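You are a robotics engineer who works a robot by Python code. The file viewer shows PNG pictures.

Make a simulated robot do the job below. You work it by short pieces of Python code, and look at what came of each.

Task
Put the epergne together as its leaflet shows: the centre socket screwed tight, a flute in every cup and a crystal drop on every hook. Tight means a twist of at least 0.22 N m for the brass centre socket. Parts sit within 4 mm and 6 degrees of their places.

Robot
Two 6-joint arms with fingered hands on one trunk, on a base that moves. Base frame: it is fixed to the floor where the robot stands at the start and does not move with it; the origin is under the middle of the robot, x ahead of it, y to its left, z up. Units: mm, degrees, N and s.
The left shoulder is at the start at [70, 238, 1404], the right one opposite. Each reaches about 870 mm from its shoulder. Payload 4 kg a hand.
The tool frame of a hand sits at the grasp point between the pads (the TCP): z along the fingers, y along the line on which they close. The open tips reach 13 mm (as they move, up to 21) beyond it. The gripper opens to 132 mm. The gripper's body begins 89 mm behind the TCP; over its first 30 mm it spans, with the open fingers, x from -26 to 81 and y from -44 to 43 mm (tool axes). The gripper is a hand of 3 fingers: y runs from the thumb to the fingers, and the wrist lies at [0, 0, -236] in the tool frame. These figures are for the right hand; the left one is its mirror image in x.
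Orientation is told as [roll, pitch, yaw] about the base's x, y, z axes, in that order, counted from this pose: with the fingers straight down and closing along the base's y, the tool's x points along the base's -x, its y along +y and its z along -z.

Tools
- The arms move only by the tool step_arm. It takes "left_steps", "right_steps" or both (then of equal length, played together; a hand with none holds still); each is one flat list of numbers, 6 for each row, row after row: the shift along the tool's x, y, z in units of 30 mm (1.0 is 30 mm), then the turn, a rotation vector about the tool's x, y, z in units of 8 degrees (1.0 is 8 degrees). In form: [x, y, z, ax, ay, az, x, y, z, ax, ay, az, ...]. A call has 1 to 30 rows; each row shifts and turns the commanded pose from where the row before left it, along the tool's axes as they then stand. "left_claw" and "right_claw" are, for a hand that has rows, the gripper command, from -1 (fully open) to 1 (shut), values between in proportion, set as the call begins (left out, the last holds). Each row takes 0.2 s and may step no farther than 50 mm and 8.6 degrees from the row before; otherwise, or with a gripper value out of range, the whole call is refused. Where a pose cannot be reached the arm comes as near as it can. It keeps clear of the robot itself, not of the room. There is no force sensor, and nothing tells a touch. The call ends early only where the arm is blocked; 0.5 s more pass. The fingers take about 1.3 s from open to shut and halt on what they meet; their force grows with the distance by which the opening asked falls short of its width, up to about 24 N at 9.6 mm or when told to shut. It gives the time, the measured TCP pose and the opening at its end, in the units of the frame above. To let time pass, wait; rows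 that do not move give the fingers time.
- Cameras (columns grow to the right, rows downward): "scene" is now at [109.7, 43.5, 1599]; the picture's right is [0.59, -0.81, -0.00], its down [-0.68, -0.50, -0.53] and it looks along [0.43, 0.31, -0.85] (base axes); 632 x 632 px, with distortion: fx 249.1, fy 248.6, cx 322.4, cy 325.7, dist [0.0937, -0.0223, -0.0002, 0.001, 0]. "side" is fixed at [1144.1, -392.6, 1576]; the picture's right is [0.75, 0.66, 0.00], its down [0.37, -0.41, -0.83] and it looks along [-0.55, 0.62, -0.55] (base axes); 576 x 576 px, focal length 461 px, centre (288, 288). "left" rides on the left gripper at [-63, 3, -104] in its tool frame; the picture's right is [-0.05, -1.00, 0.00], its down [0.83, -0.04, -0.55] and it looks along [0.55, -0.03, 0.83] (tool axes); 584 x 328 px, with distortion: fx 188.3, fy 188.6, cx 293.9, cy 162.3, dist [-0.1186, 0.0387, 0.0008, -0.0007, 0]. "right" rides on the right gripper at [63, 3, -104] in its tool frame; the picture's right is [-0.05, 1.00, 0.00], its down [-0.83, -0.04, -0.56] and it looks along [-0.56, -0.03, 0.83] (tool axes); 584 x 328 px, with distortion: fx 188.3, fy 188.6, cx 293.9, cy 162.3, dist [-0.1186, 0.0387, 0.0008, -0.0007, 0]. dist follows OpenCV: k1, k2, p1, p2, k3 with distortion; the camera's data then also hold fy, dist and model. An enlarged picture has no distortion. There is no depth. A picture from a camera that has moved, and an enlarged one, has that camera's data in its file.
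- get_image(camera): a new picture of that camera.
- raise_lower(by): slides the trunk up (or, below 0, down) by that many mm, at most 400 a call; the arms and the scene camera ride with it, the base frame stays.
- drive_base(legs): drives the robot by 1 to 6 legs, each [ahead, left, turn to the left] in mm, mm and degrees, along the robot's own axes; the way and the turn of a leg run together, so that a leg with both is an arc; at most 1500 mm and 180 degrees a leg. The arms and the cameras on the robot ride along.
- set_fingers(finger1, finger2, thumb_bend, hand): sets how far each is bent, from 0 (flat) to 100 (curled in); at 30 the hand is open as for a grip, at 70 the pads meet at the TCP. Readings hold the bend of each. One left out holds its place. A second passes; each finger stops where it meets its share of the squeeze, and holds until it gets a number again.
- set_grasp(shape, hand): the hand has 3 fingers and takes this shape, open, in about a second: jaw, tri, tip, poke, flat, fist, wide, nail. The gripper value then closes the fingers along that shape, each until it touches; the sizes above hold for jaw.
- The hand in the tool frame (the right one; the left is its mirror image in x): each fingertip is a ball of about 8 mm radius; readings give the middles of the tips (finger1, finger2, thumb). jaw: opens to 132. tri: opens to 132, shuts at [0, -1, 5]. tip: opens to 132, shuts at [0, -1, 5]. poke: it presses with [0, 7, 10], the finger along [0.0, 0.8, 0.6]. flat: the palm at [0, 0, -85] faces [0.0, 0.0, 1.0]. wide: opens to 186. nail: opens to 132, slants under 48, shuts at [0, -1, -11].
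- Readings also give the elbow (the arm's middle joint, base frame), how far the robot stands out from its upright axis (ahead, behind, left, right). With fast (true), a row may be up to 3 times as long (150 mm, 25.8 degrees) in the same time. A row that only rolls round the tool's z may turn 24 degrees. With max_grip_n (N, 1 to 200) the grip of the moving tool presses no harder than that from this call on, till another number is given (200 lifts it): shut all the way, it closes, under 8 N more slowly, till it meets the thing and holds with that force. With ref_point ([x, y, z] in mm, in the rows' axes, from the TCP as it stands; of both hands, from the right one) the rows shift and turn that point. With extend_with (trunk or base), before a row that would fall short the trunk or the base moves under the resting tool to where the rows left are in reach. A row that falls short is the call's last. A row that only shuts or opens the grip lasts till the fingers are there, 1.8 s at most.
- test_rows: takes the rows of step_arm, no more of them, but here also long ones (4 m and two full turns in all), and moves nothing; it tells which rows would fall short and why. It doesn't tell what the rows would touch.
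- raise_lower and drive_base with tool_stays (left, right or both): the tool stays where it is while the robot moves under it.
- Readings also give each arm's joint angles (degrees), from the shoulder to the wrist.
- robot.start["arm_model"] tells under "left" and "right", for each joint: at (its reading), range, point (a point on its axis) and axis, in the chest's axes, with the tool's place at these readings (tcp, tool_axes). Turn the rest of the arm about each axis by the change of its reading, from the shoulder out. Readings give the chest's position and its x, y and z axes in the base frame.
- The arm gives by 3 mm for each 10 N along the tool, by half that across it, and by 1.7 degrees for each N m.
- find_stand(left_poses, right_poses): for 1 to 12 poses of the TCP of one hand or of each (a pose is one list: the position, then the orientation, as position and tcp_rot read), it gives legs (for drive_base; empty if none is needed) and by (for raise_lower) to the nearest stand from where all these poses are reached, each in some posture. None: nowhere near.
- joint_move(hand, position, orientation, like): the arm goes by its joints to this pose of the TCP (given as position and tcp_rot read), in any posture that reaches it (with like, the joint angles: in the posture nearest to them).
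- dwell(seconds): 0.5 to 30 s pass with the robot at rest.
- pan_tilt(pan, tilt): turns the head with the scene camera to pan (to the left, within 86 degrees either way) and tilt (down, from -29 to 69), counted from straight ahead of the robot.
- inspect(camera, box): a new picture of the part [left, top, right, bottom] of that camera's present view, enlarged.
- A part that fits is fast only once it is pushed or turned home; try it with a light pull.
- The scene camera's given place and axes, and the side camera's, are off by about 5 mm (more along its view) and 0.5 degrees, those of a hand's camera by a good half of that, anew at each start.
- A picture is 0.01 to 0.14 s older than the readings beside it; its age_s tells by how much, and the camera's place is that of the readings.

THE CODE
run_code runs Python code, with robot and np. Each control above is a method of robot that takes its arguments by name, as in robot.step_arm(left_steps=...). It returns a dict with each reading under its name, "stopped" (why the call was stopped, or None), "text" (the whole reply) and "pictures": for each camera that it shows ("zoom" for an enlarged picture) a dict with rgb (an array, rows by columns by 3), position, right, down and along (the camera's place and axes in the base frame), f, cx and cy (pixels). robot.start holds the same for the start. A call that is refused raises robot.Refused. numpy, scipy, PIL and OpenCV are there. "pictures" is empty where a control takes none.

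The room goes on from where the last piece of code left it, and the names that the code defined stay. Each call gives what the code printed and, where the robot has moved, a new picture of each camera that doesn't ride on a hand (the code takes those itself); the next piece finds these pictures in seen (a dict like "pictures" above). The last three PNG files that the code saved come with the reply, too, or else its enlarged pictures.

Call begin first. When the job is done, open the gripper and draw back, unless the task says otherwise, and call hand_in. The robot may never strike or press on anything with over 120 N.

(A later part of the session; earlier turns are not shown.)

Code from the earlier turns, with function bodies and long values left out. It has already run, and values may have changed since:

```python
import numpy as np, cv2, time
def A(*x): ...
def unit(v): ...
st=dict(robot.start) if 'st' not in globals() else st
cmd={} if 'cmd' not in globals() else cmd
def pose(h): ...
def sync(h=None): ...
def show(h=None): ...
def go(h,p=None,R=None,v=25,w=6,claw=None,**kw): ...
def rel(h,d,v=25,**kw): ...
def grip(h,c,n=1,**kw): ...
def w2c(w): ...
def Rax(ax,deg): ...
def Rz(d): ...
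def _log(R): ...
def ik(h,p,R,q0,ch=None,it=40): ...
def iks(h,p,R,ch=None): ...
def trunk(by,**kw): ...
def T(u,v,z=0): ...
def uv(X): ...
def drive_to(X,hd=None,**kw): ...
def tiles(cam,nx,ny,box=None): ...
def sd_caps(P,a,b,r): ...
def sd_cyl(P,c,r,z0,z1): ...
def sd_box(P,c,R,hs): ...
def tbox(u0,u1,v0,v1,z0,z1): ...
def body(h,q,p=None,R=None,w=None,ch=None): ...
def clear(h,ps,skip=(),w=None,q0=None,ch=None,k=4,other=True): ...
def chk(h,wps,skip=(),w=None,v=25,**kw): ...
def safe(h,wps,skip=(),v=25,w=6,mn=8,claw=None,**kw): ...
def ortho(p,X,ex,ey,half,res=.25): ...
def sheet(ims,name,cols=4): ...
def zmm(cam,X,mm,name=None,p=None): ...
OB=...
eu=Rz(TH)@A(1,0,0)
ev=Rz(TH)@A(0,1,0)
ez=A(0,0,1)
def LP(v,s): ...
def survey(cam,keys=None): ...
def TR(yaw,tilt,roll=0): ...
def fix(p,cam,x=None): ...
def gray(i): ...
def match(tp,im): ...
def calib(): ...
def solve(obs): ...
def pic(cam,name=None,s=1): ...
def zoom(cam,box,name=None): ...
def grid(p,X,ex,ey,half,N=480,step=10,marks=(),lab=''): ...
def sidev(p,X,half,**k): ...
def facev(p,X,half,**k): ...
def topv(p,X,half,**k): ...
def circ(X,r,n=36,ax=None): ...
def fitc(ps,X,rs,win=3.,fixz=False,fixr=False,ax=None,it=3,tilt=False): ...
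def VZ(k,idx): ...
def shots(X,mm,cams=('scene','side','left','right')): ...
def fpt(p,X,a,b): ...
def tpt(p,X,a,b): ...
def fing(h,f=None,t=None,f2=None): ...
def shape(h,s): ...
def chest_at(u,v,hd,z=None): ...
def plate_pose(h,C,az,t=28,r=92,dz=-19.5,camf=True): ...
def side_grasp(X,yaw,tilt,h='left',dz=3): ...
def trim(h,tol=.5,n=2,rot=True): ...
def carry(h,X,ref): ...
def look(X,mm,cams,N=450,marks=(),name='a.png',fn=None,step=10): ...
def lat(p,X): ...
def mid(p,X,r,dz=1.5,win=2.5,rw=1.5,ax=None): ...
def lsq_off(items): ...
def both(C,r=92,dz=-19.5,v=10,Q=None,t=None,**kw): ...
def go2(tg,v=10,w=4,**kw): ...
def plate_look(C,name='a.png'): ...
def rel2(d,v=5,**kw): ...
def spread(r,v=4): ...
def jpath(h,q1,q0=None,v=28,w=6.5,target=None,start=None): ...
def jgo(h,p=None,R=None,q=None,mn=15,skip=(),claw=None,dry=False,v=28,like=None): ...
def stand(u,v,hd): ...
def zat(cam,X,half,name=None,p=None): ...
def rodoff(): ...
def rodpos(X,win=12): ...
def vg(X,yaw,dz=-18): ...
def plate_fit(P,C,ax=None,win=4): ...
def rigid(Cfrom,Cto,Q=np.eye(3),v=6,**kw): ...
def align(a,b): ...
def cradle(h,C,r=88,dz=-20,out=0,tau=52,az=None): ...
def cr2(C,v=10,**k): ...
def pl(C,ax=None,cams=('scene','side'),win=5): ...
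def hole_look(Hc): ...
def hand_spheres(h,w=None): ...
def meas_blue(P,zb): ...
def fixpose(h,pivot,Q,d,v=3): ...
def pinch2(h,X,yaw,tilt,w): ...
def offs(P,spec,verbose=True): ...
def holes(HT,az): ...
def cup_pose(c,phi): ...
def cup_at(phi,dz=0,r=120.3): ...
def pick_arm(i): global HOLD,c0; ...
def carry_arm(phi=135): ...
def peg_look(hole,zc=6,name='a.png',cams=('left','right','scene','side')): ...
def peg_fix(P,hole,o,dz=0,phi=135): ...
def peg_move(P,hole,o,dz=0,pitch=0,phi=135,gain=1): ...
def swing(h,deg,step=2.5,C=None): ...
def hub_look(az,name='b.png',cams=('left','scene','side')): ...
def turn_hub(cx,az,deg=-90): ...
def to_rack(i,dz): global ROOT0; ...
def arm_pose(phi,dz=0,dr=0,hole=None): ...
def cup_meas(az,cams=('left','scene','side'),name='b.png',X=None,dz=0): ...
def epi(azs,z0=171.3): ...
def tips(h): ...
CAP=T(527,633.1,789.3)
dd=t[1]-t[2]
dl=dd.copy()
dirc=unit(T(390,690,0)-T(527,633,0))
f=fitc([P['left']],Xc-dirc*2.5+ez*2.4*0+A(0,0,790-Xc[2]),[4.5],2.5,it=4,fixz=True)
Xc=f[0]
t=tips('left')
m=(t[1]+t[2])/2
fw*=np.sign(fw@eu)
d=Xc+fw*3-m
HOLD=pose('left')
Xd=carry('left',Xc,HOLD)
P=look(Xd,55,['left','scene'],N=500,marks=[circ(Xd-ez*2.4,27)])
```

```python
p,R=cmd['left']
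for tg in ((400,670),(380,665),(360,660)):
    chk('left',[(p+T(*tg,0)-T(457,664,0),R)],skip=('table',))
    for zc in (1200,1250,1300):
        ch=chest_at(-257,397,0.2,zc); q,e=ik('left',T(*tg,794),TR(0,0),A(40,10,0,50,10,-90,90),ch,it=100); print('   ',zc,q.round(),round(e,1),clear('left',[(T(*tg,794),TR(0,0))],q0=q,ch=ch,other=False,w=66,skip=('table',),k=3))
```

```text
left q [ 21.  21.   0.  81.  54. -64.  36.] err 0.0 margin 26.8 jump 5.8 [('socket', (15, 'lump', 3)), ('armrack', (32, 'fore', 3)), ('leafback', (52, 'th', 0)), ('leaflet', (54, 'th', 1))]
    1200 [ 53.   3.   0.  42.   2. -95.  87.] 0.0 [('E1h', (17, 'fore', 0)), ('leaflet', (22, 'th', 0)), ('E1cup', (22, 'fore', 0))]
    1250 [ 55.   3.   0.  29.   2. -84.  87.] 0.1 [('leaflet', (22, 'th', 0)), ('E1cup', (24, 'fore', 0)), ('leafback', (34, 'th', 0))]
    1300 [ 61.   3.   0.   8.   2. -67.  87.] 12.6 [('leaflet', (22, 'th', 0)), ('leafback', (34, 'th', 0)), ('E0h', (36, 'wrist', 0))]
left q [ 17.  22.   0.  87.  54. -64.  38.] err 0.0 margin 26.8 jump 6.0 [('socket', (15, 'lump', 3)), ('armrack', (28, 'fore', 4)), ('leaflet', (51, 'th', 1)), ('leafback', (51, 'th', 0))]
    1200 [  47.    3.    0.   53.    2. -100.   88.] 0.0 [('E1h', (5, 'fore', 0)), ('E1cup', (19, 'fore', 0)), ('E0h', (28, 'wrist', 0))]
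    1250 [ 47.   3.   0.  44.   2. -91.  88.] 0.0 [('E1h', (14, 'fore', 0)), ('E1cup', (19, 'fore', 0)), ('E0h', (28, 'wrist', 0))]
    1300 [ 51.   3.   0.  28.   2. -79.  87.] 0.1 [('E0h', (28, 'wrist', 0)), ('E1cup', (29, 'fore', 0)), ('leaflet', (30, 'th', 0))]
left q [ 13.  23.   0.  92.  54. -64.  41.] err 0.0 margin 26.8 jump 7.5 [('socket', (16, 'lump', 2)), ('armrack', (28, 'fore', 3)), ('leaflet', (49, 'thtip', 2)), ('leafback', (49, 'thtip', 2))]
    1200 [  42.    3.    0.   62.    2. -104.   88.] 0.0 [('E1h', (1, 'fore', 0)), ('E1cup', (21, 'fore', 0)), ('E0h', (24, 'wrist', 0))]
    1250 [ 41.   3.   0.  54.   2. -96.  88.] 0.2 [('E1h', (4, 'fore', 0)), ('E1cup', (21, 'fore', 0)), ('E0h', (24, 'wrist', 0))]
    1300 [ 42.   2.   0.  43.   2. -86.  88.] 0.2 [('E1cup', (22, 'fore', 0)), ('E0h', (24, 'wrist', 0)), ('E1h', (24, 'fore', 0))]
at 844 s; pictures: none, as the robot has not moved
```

```python
p,R=cmd['left']; C0=T(457,664,790)
def slide_wp(tg,a): return (T(*tg,790)+Rz(a)@(p-C0),Rz(a)@R)
for tg,a in (((370,710),38),((380,715),45),((390,720),50),((410,735),0),((400,760),-10)):
    chk('left',[slide_wp(((tg[0]+457)/2+15,(tg[1]+664)/2),a*.8),slide_wp(tg,a)],skip=('table',),v=10)
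    for zc in (1250,1290):
        ch=chest_at(-257,397,0.2,zc); q,e=ik('left',T(*tg,794),TR(0,0),A(40,10,0,50,10,-90,90),ch,it=100); print('   ',zc,q.round(),round(e,1),clear('left',[(T(*tg,794),TR(0,0))],q0=q,ch=ch,other=False,w=66,skip=('table',),k=3))
```

```text
left q [  8.  15.   0. 102.  12. -59.  85.] err 0.2 margin 21.4 jump 7.3 [('armrack', (16, 'fore', 9)), ('socket', (17, 'f', 14)), ('armtab', (41, 'fore', 9)), ('leaflet', (50, 'th', 4))]
    1250 [ 45.   8.   0.  47.   5. -92.  85.] 0.0 [('E1h', (42, 'fore', 0)), ('socket', (51, 'f', 0)), ('E1cup', (53, 'fore', 0))]
    1290 [ 47.   7.   0.  37.   5. -84.  84.] 0.1 [('socket', (51, 'f', 0)), ('E1cup', (54, 'fore', 0)), ('E1h', (55, 'fore', 0))]
left q [ 10.  11.   0. 100.   3. -60.  91.] err 0.1 margin 19.0 jump 8.5 [('armrack', (14, 'fore', 10)), ('socket', (23, 'f', 13)), ('armtab', (38, 'fore', 10)), ('leaflet', (48, 'th', 6))]
    1250 [ 48.   8.   0.  41.   5. -90.  84.] 0.1 [('E1h', (48, 'fore', 0)), ('E1cup', (54, 'fore', 0)), ('socket', (60, 'f', 0))]
    1290 [ 52.   7.   0.  27.   5. -79.  83.] 0.0 [('E1cup', (59, 'fore', 0)), ('socket', (60, 'f', 0)), ('E1h', (67, 'fore', 0))]
left q [ 12.   9.   0.  97.  -3. -60.  96.] err 0.2 margin 17.3 jump 8.0 [('armrack', (14, 'fore', 12)), ('socket', (28, 'f', 14)), ('armtab', (37, 'fore', 12)), ('leaflet', (47, 'th', 7))]
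    1250 [ 53.   8.   0.  33.   5. -86.  83.] 0.0 [('E1cup', (57, 'fore', 0)), ('E1h', (58, 'fore', 0)), ('socket', (70, 'f', 0))]
    1290 [ 57.   8.   0.  18.   4. -75.  82.] 3.0 [('E1cup', (67, 'fore', 0)), ('socket', (70, 'f', 0)), ('leaflet', (72, 'th', 0))]
left q [ 25.  28.   0.  71.  63. -64.  28.] err 0.1 margin 26.7 jump 1.4 [('socket', (21, 'palm', 11)), ('armrack', (49, 'fore', 10)), ('leafback', (55, 'th', 0)), ('leaflet', (57, 'th', 0))]
    1250 [ 70.   9.   0.   2.   3. -70.  80.] 10.6 [('leaflet', (83, 'th', 0)), ('socket', (91, 'f', 0)), ('E0h', (97, 'wrist', 0))]
    1290 [ 65.   8.   0.   2.   4. -68.  80.] 29.4 [('leaflet', (83, 'th', 0)), ('E1cup', (91, 'fore', 0)), ('socket', (91, 'f', 0))]
left q [ 30.  31.   0.  60.  72. -72.  12.] err 0.2 margin 26.9 jump 3.0 [('socket', (25, 'palm', 13)), ('armrack', (55, 'fore', 0)), ('leafback', (56, 'th', 0)), ('leaflet', (59, 'th', 0))]
    1250 [ 63.  11.   0.  14.   5. -77.  78.] 7.8 [('socket', (84, 'ftip', 0)), ('E1cup', (89, 'fore', 0)), ('E1h', (99, 'fore', 0))]
    1290 [ 65.  11.   0.   2.   5. -68.  77.] 25.1 [('socket', (84, 'ftip', 0)), ('E1cup', (103, 'fore', 0)), ('leaflet', (109, 'th', 0))]
at 844 s; pictures: none, as the robot has not moved
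```

```python
tg=cmd['left']; trunk(50,tool_stays='left'); show('left'); print(np.array([uv(x) for x in tips('left')]))
p,R=tg
safe('left',[slide_wp((431,688),30),slide_wp((375,712),38)],skip=('table',),v=7,w=3,mn=12); show('left'); print(np.array([uv(x) for x in tips('left')]))
Xd=T(375,712,790)
P=look(Xd,55,['left','scene','side'],N=500,marks=[circ(Xd-ez*2.4,27)])
```

```text
left [789.3 735.4 798.9] [ 10.8 -49.2 -38.8] w 35.1 err [0. 0. 0.] [0. 0. 0.] q [32.3, 15.3, 0.0, 57.2, 53.5, -58.0, 22.9]
[[471.07 657.73 805.68]
 [478.02 689.52 790.42]
 [439.28 635.86 792.2 ]]
left [698.9 765.3 797.9] [ 11.5 -49.2  -1.6] w 34.3 err [ 0.65 -1.41  0.7 ] [ 0.2  -0.   -0.47] q [7.1, 13.3, 0.0, 94.2, 12.1, -50.9, 82.1]
[[388.69 713.92 804.86]
 [377.84 742.91 789.11]
 [378.66 678.33 790.94]]
at 850 s; pictures: scene, side, a.png
```

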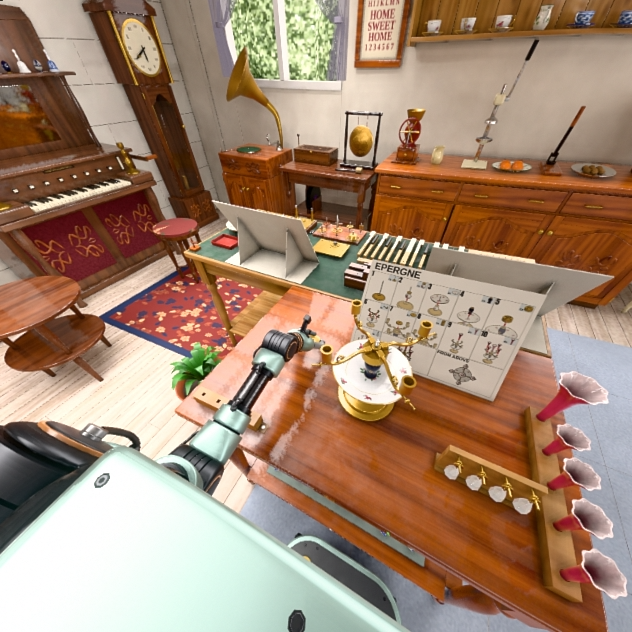

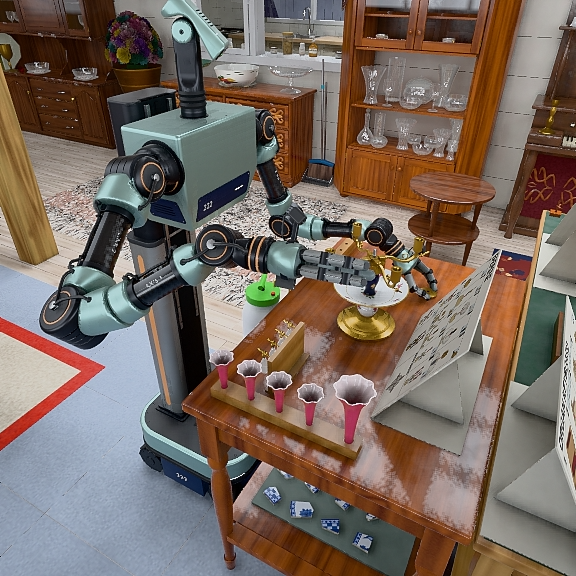

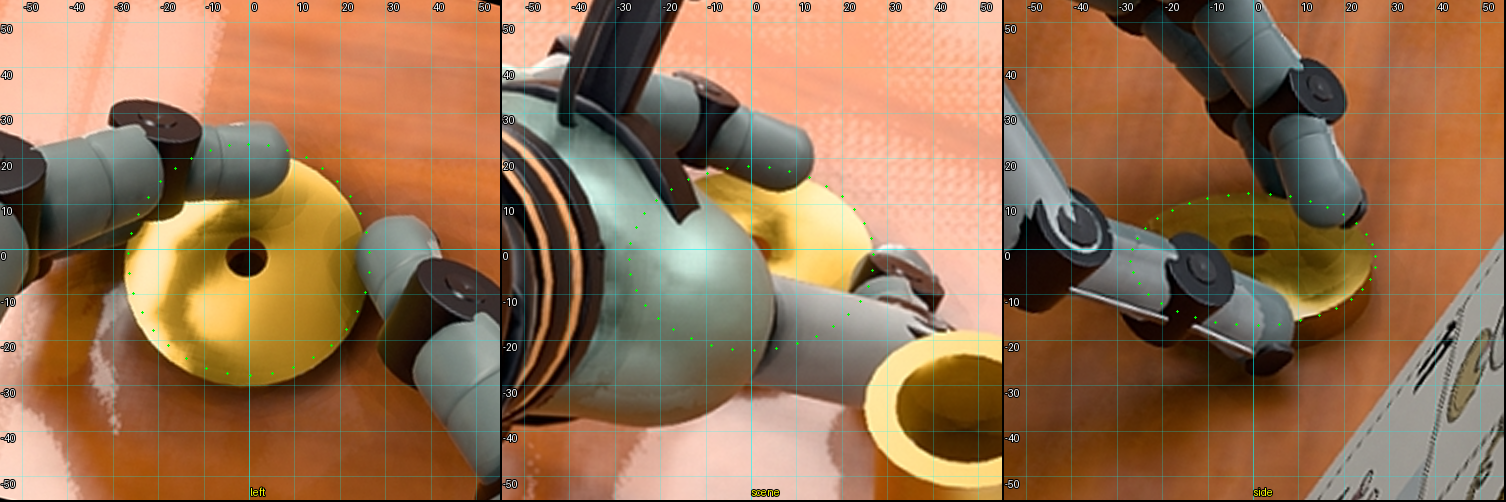

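```python
sync('left'); grip('left',w2c(68),n=2); rel('left',[0,0,40],v=10)
OB['cap']=('cyl',T(374,712,790),27,780.5,790)
trunk(50,tool_stays='left')
Rt=TR(0,0); safe('left',[(T(374,712,835),Rt)],mn=12); trim('left',n=1); show('left')
Xc=T(373.5,712.5,790); Pc={c:zmm(c,Xc,50) for c in ('left','scene','side')}
f=fitc([Pc['left']],Xc-ez*2.4,[27],3,it=4,fixz=True); print(uv(f[0]),f[1:])
f2=fitc([Pc['left']],f[0]+ez*2.4,[4.5],2,it=4,fixz=True); print(uv(f2[0]),f2[1:]); CAP=f2[0]
print(np.array([uv(t) for t in tips('left')]))
sheet([facev(p,Xc,50,N=600,lab=c,marks=[circ(f[0],f[1][0]),circ(A(f[0][0],f[0][1],780.5),f[1][0])]) for c,p in Pc.items() if p],'a.png',3)
```

```text
left [695.5 764.4 835.7] [ 0.1  0.3 12.7] w 68.0 err [0.54 0.23 0.7 ] [ 0.03  0.31 -0.1 ] q [44.7, 7.9, 0.0, 51.8, 5.4, -96.8, 84.7]
[373.5  712.94 787.6 ] (array([27.02]), np.float64(0.79))
[373.18 712.88 790.  ] (array([4.51]), np.float64(1.0))
[[386.92 754.3  830.81]
 [362.12 754.94 830.74]
 [374.88 669.42 831.22]]
at 858 s; pictures: scene, side, a.png
```

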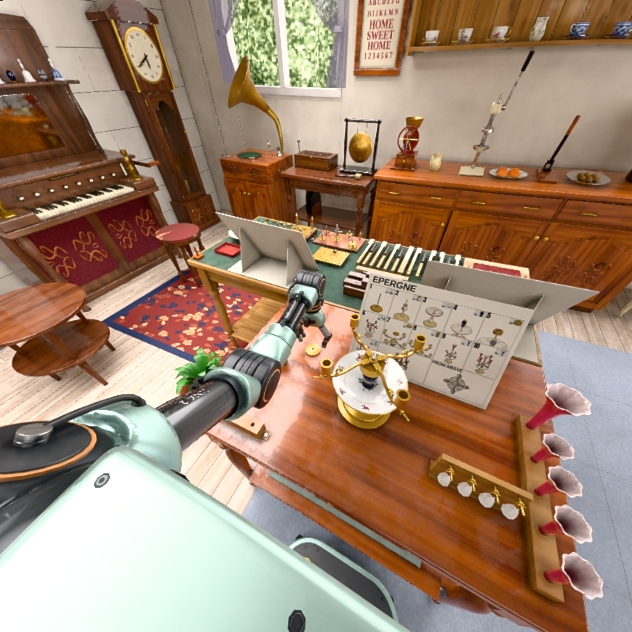

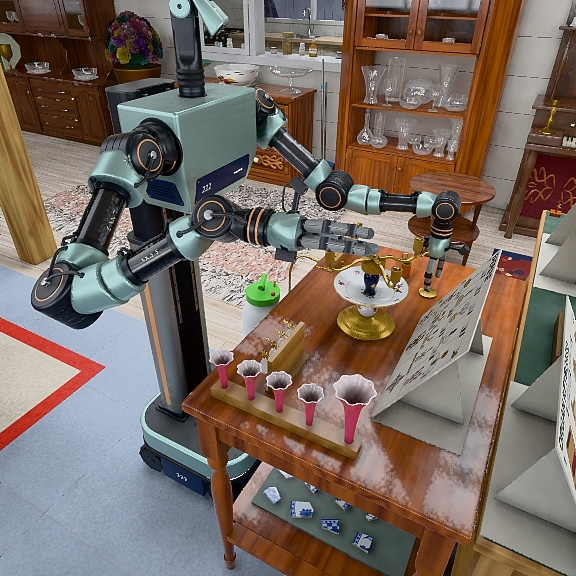

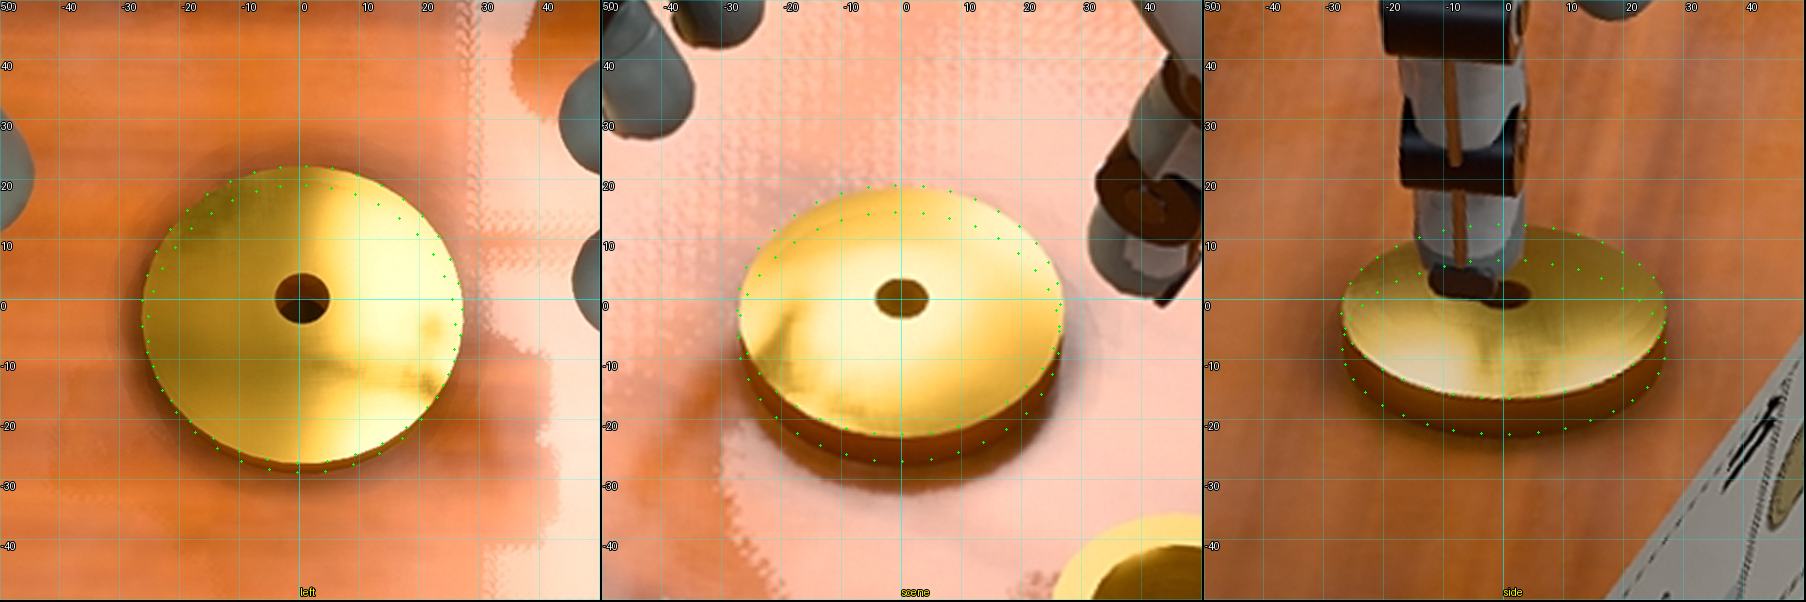

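```python
Rt2=Rax(Rt[:,0],-0.7)@Rt; print((Rt2@A(0,-35,4))[2],(Rt2@A(0,33,5))[2])
if abs((Rt2@A(0,-35,4))[2]-(Rt2@A(0,33,5))[2])>.8: Rt2=Rax(Rt[:,0],0.7)@Rt
pg=A(CAP[0],CAP[1],793.5)-Rt[:,1]*.7
go('left',pg+ez*6,Rt2,v=8,claw=w2c(63)); trim('left',n=1); show('left')
go('left',pg-ez*.5,v=1.5); show('left'); print(np.array([uv(t) for t in tips('left')]))
P=look(CAP,50,['left','scene','side'],N=600)
```

```text
-4.427296507875459 -4.596465820739104
left [694.7 764.2 799.7] [ 0.7 -0.4 12.7] w 62.9 err [0.58 0.04 0.2 ] [ 0.09 -0.39 -0.1 ] q [44.2, 7.4, 0.0, 46.3, 4.6, -90.2, 84.6]
left [694.6 764.9 795.1] [ 0.7 -0.5 12.7] w 62.6 err [0.48 0.74 2.1 ] [ 0.11 -0.49 -0.1 ] q [44.3, 7.4, 0.0, 45.1, 4.7, -89.0, 84.5]
[[385.61 752.23 791.28]
 [361.72 753.48 790.39]
 [373.47 672.15 790.8 ]]
at 862 s; pictures: scene, side, a.png
```

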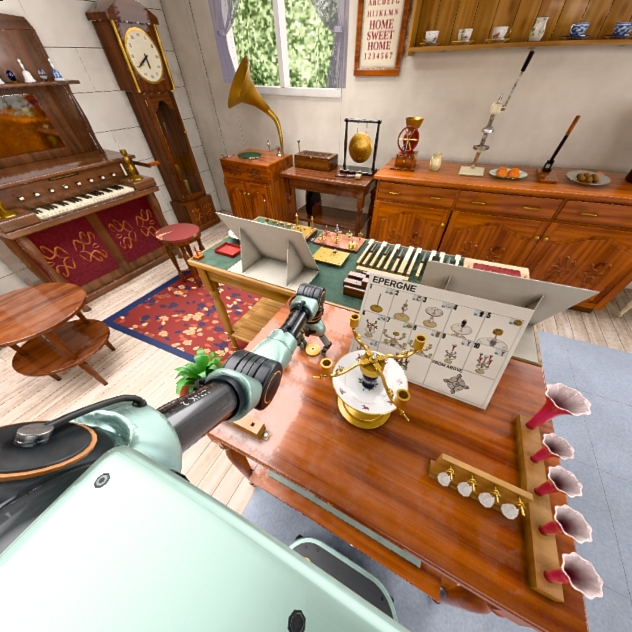

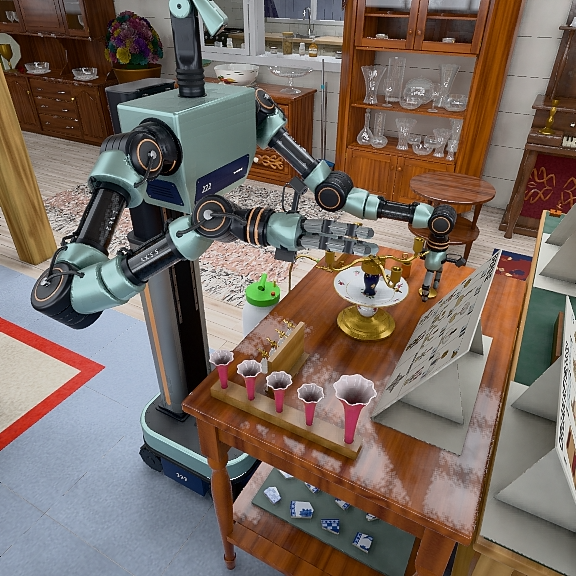

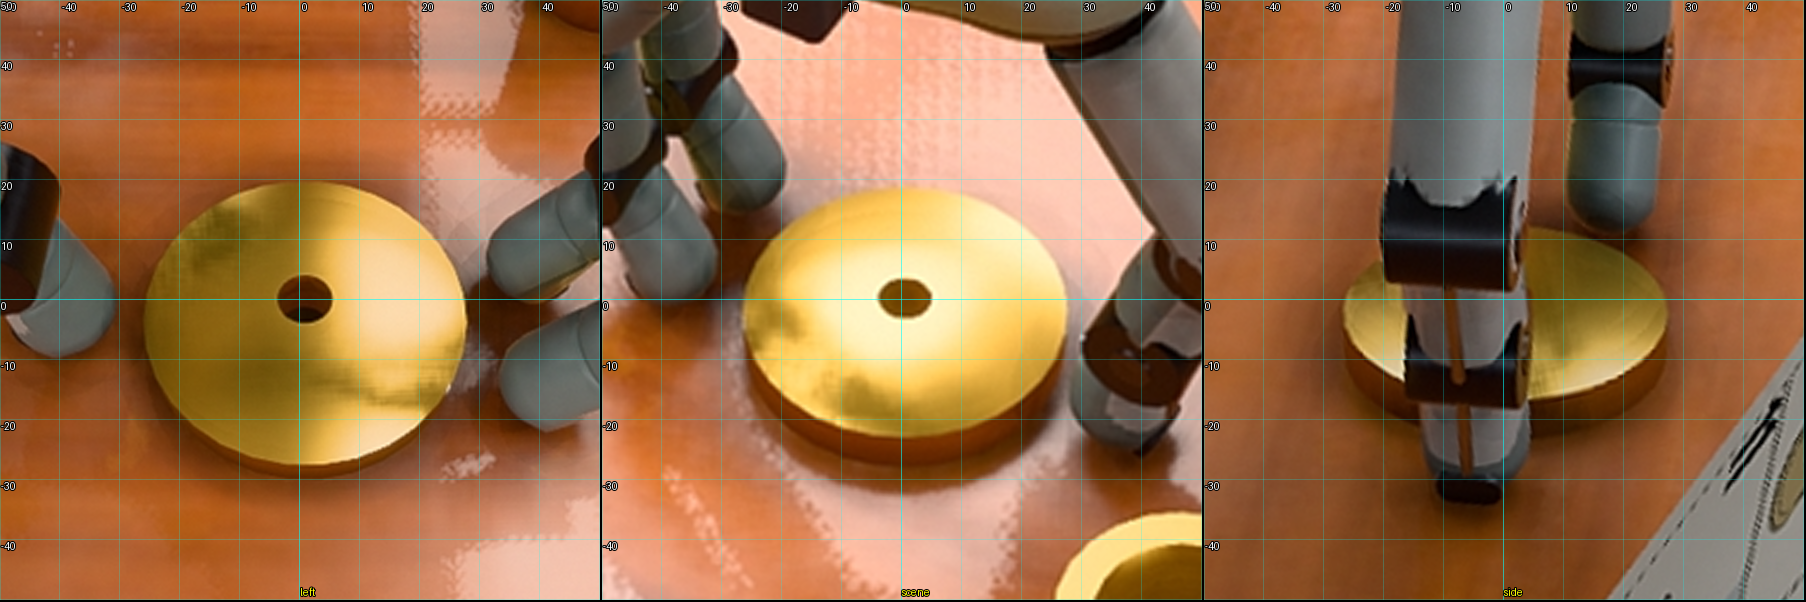

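```python
rel('left',[0,0,-1.2],v=1.5); show('left'); print(np.array([uv(t) for t in tips('left')]))
grip('left',1,n=1,max_grip_n=8); grip('left',1,n=2); show('left'); print(np.array([uv(t) for t in tips('left')]))
HOLD=pose('left'); OB.pop('cap')
rel('left',[0,0,10],v=2); show('left'); print(np.array([uv(t) for t in tips('left')]))
Xd=carry('left',CAP,HOLD)
P=look(Xd,50,['left','scene','side'],N=600,marks=[circ(Xd-ez*2.4,27),circ(Xd,4.5)])
```

```text
left [694.6 765.  795. ] [ 0.5 -0.5 12.8] w 62.6 err [0.48 0.84 3.2 ] [-0.08 -0.53 -0.  ] q [44.6, 7.5, 0.0, 44.6, 4.9, -88.7, 84.4]
[[385.57 752.33 791.05]
 [361.67 753.54 790.15]
 [373.57 672.23 790.84]]
left [694.4 762.7 793.5] [ 0.6 -0.5 12.8] w 47.6 err [ 0.28 -1.46  1.7 ] [ 0.01 -0.51 -0.  ] q [44.4, 7.3, 0.0, 44.8, 4.8, -88.8, 84.5]
[[385.07 738.25 788.99]
 [361.17 740.15 788.5 ]
 [373.06 675.54 789.23]]
left [695.3 762.8 802. ] [ 0.7 -0.4 12.8] w 36.7 err [ 1.18 -1.36  0.2 ] [ 0.09 -0.39 -0.  ] q [43.9, 7.4, 0.0, 47.2, 4.7, -90.7, 84.6]
[[385.16 733.35 797.26]
 [361.95 734.45 797.81]
 [374.35 682.43 798.96]]
at 866 s; pictures: scene, side, a.png
```

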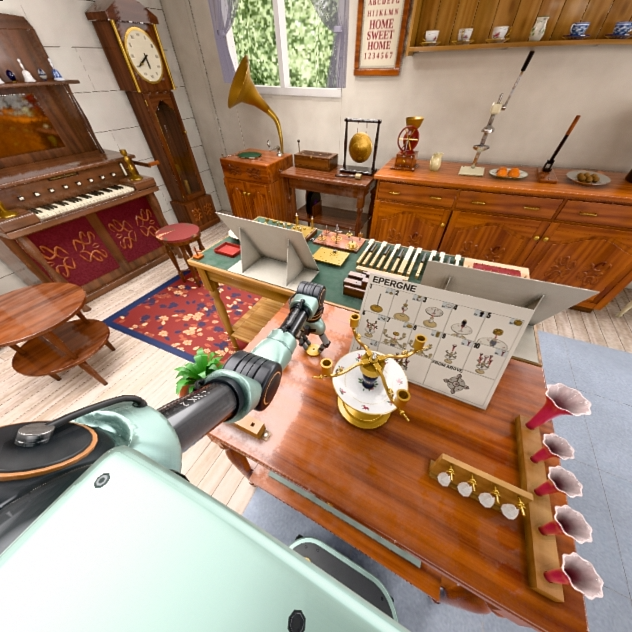

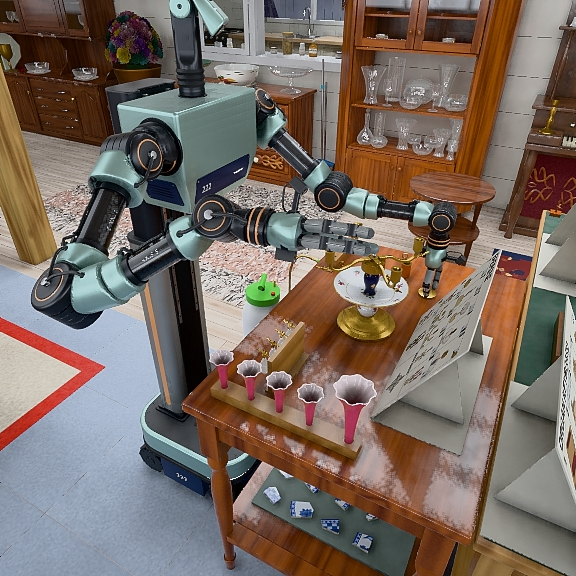

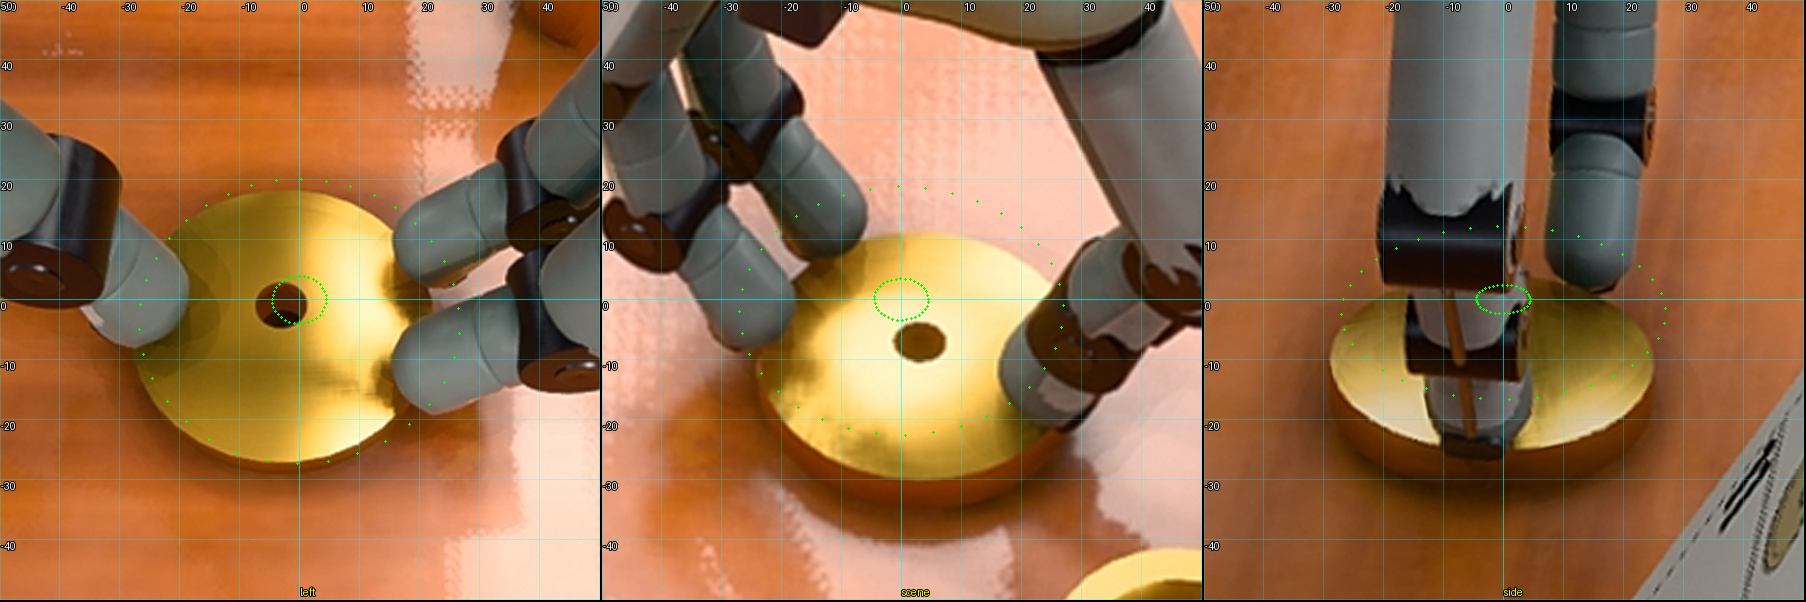

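```python
rel('left',[0,0,25],v=8); OB['cap']=('cyl',T(374,710,790),27,780.5,790)
ims=[]
for s in ('tip','nail'):
    r=shape('left',s)
    for w in (66,56,46):
        grip('left',w2c(w),n=2,max_grip_n=200); print(s,w,st['left_width'],st['left_fingertips'],st.get('left_fingers'),[ (k,v) for k,v in st.items() if 'bend' in k and 'left' in k])
        p,R=pose('left'); X=p+R@A(0,0,-10); z=zmm('left',X,60); ims.append(grid(z,X,R[:,1],R[:,2],60,N=500,lab=f'{s} {w}'))
sheet(ims,'a.png',3); print(r['text'])
```

```text
tip 66 64.8 [[-12.5, 39.8, 4.8], [12.2, 40.4, 4.4], [-0.1, -42.9, 5.3]] None [('left_bend', [50.0, 51.0, 50.0])]
tip 56 56.1 [[-12.1, 35.4, 5.3], [11.3, 34.9, 4.9], [0.6, -36.7, 3.9]] None [('left_bend', [53.0, 53.0, 53.0])]
tip 46 46.1 [[-11.6, 29.9, 4.8], [11.9, 31.6, 5.3], [1.2, -32.2, 4.4]] None [('left_bend', [56.0, 56.0, 56.0])]
nail 66 66.5 [[-12.0, 40.6, 0.5], [12.8, 40.3, 0.5], [0.3, -43.0, 1.5]] None [('left_bend', [51.0, 51.0, 45.0])]
nail 56 56.1 [[-11.5, 34.6, -5.1], [12.1, 34.7, -5.0], [-0.3, -36.9, -6.1]] None [('left_bend', [56.0, 56.0, 42.0])]
nail 46 43.5 [[-12.2, 30.2, -10.9], [11.5, 30.2, -10.8], [0.4, -32.5, -12.2]] None [('left_bend', [60.0, 60.0, 42.0])]
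clock: 873.7
left_position: [694.0, 763.6, 828.7]
left_tcp_rot: [0.7, -0.5, 12.8]
left_width: 123.6
left_shape: nail
left_bend: [32.0, 31.0, 33.0]
left_fingertips: [[-13.1, 71.1, 5.6], [12.3, 71.7, 5.5], [0.1, -72.8, 5.1]]
left_joint angles: [43.8, 7.7, 0.0, 52.1, 4.9, -95.5, 84.9]
left_elbow: [388.9, 661.5, 1064.1]
right_position: [834.2, 131.6, 1255.4]
right_tcp_rot: [88.0, 58.1, -68.5]
right_width: 110.2
right_shape: jaw
right_bend: [37.0, 37.0, 37.0]
right_fingertips: [[12.4, 63.2, 4.8], [-12.0, 63.1, 6.1], [0.1, -64.2, 4.2]]
right_joint angles: [14.7, 56.9, 0.0, 125.0, 30.4, -38.9, 91.8]
right_elbow: [407.0, -144.0, 1108.6]
trunk travel left (down, up): [-718.0, 222.0]
robot x, y, heading: [149.5, 317.1, 13.0]
stands out: [718.0, 266.0, 394.0, 587.0]
chest position: [154.1, 316.3, 1270.3]
chest axes: [[0.9739, 0.2269, -0.0028], [-0.2269, 0.9739, 0.0006], [0.0028, 0.0001, 1.0]]
head pan, tilt: [25.0, 45.0]
at 879 s; pictures: scene, side, a.png
```

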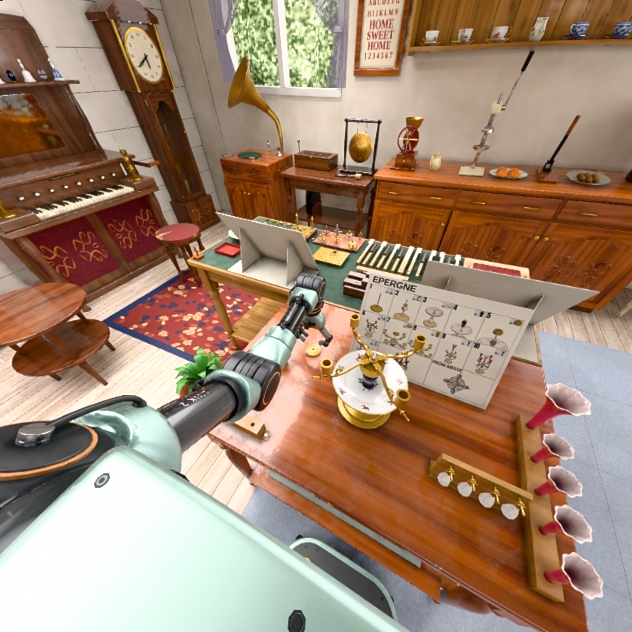

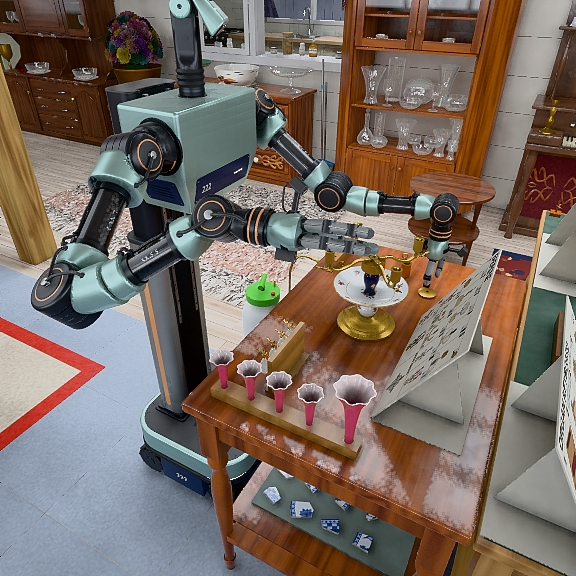

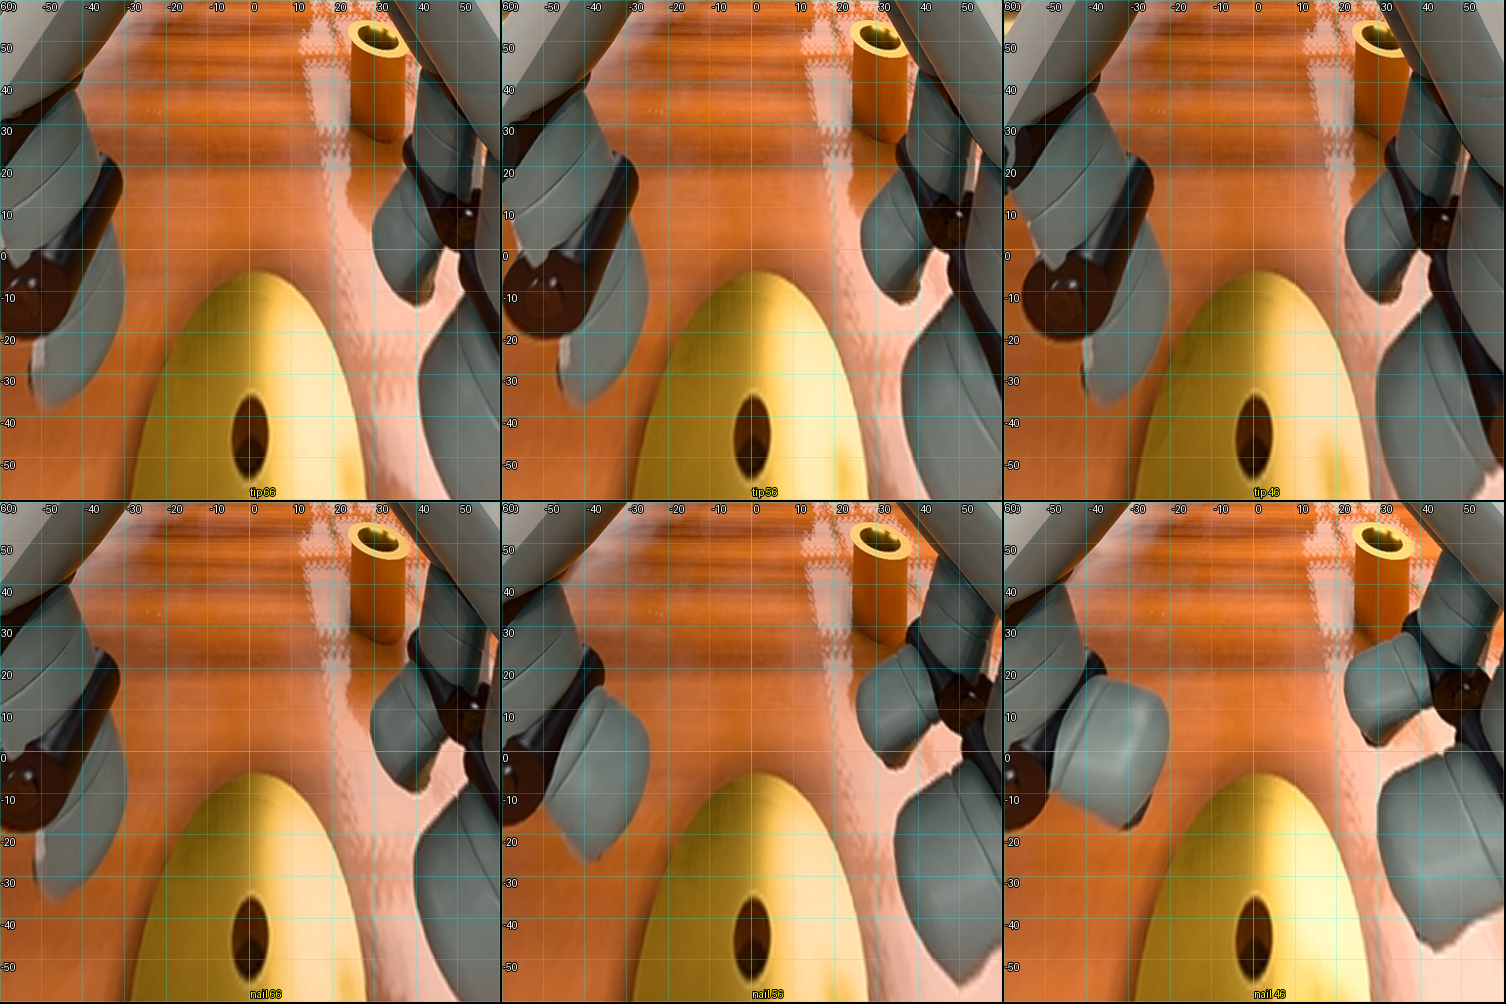

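```python
sc=pic('scene'); o=A(sc['position']); print(uv(o))
X=T(200,760,1080); xd=unit(X-o)
# tool x (left hand) points to the camera; fingers point down and forward
xa=-xd; ya=unit(np.cross(ez,xd)); za=np.cross(xa,ya); Rv=np.array([xa,ya,za]).T; print(za, np.linalg.det(Rv))
for X in (T(200,760,1000),T(250,760,1000),T(300,760,960),T(330,740,930)):
    xd=unit(X-o); xa=-xd; ya=unit(np.cross(ez,xd)); za=np.cross(xa,ya); Rv=np.array([xa,ya,za]).T
    print(np.linalg.norm(X-o),za,[q.round() for q in iks('left',X,Rv)][:2])
```

```text
[-127.23  432.23 1485.17]
[-0.35 -0.56 -0.75] 0.9999999999999998
670.7465608919147 [-0.38 -0.61 -0.69] []
696.5083930135971 [-0.41 -0.56 -0.72] []
752.1706266981183 [-0.45 -0.54 -0.72] []
782.3005295986242 [-0.49 -0.52 -0.7 ] []
at 879 s; pictures: none, as the robot has not moved
```

```python
shape('left','jaw'); grip('left',w2c(62),n=2,max_grip_n=200)
def cap_meas(X):
    z=zmm('left',X,45); f=fitc([z],A(X[0],X[1],787.6),[27],4,it=4,fixz=True); f2=fitc([z],f[0]+ez*2.4,[4.5],2,it=4,fixz=True); print('cap',uv(f2[0]),f[1:],f2[1:]); return f2[0]
CAP=cap_meas(T(373,710,790))
pg=A(CAP[0],CAP[1],793.5)-Rt[:,1]*.7
go('left',pg+ez*6,Rt2,v=8); trim('left',n=1)
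go('left',pg-ez*4.5,v=1.5); show('left'); print(np.array([uv(t) for t in tips('left')]))
grip('left',1,n=1); grip('left',1,n=3); show('left'); print(np.array([uv(t) for t in tips('left')]))
P=look(CAP,50,['left','scene','side'],N=600)
```

```text
cap [371.16 711.95 790.  ] (array([27.19]), np.float64(0.76)) (array([4.55]), np.float64(1.0))
left [691.8 762.4 794.2] [ 0.6  0.2 12.6] w 62.1 err [-0.56 -0.41  5.2 ] [-0.14  0.17 -0.2 ] q [44.5, 7.4, 0.0, 44.6, 4.8, -89.3, 84.3]
[[382.35 750.18 789.97]
 [358.44 749.87 789.95]
 [370.77 671.32 789.98]]
left [692.3 761.5 794.3] [ 0.7  0.1 12.7] w 46.1 err [-0.06 -1.31  5.3 ] [-0.02  0.1  -0.1 ] q [44.5, 7.3, 0.0, 44.6, 4.6, -89.2, 84.5]
[[383.15 736.93 789.71]
 [359.35 736.67 790.05]
 [370.95 675.02 791.47]]
at 887 s; pictures: scene, side, a.png
```

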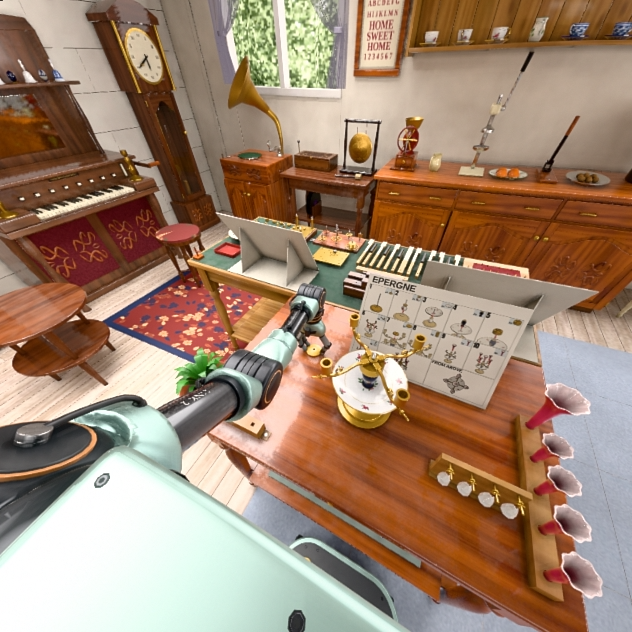

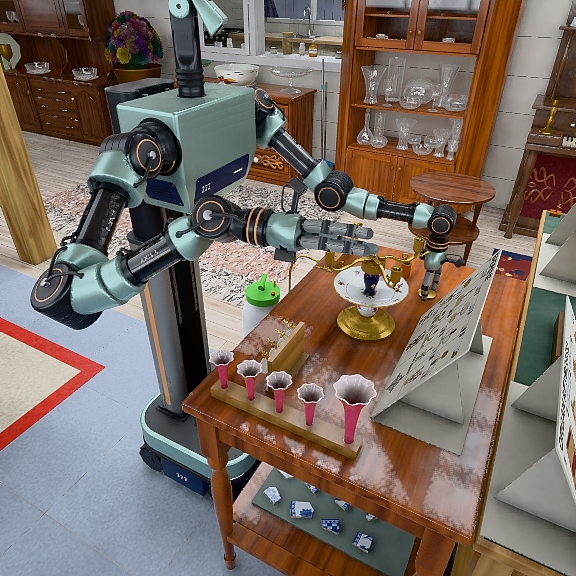

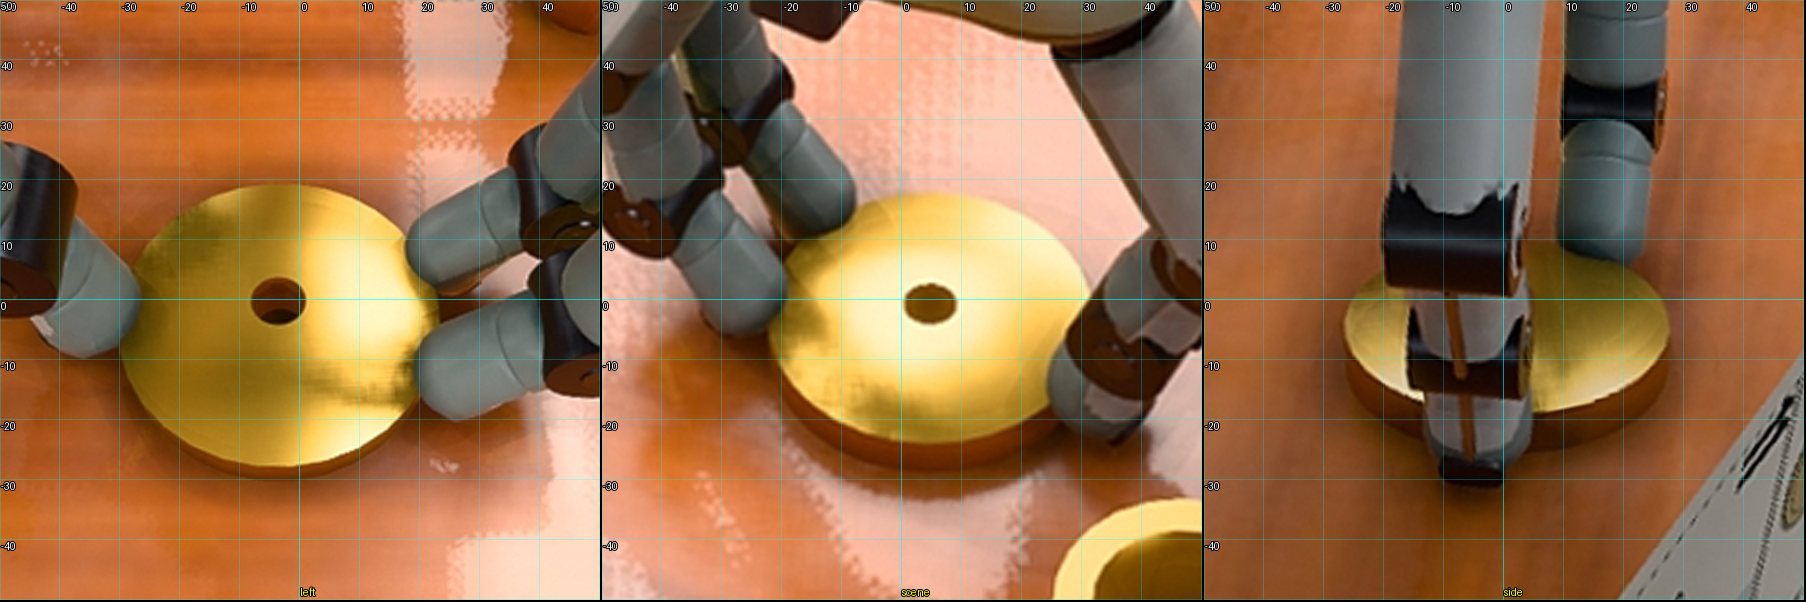

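```python
HOLD=pose('left')
rel('left',[0,0,10],v=1.2); show('left'); print(np.array([uv(t) for t in tips('left')]))
P=look(CAP,50,['left','scene','side'],N=600)
```

```text
left [691.9 762.4 798.4] [ 0.9  0.2 12.6] w 39.2 err [-0.46 -0.41 -0.6 ] [ 0.15  0.24 -0.2 ] q [43.9, 7.3, 0.0, 46.6, 4.5, -90.8, 84.6]
[[382.89 734.28 794.62]
 [358.49 734.06 794.7 ]
 [369.82 683.69 796.27]]
at 889 s; pictures: scene, side, a.png
```

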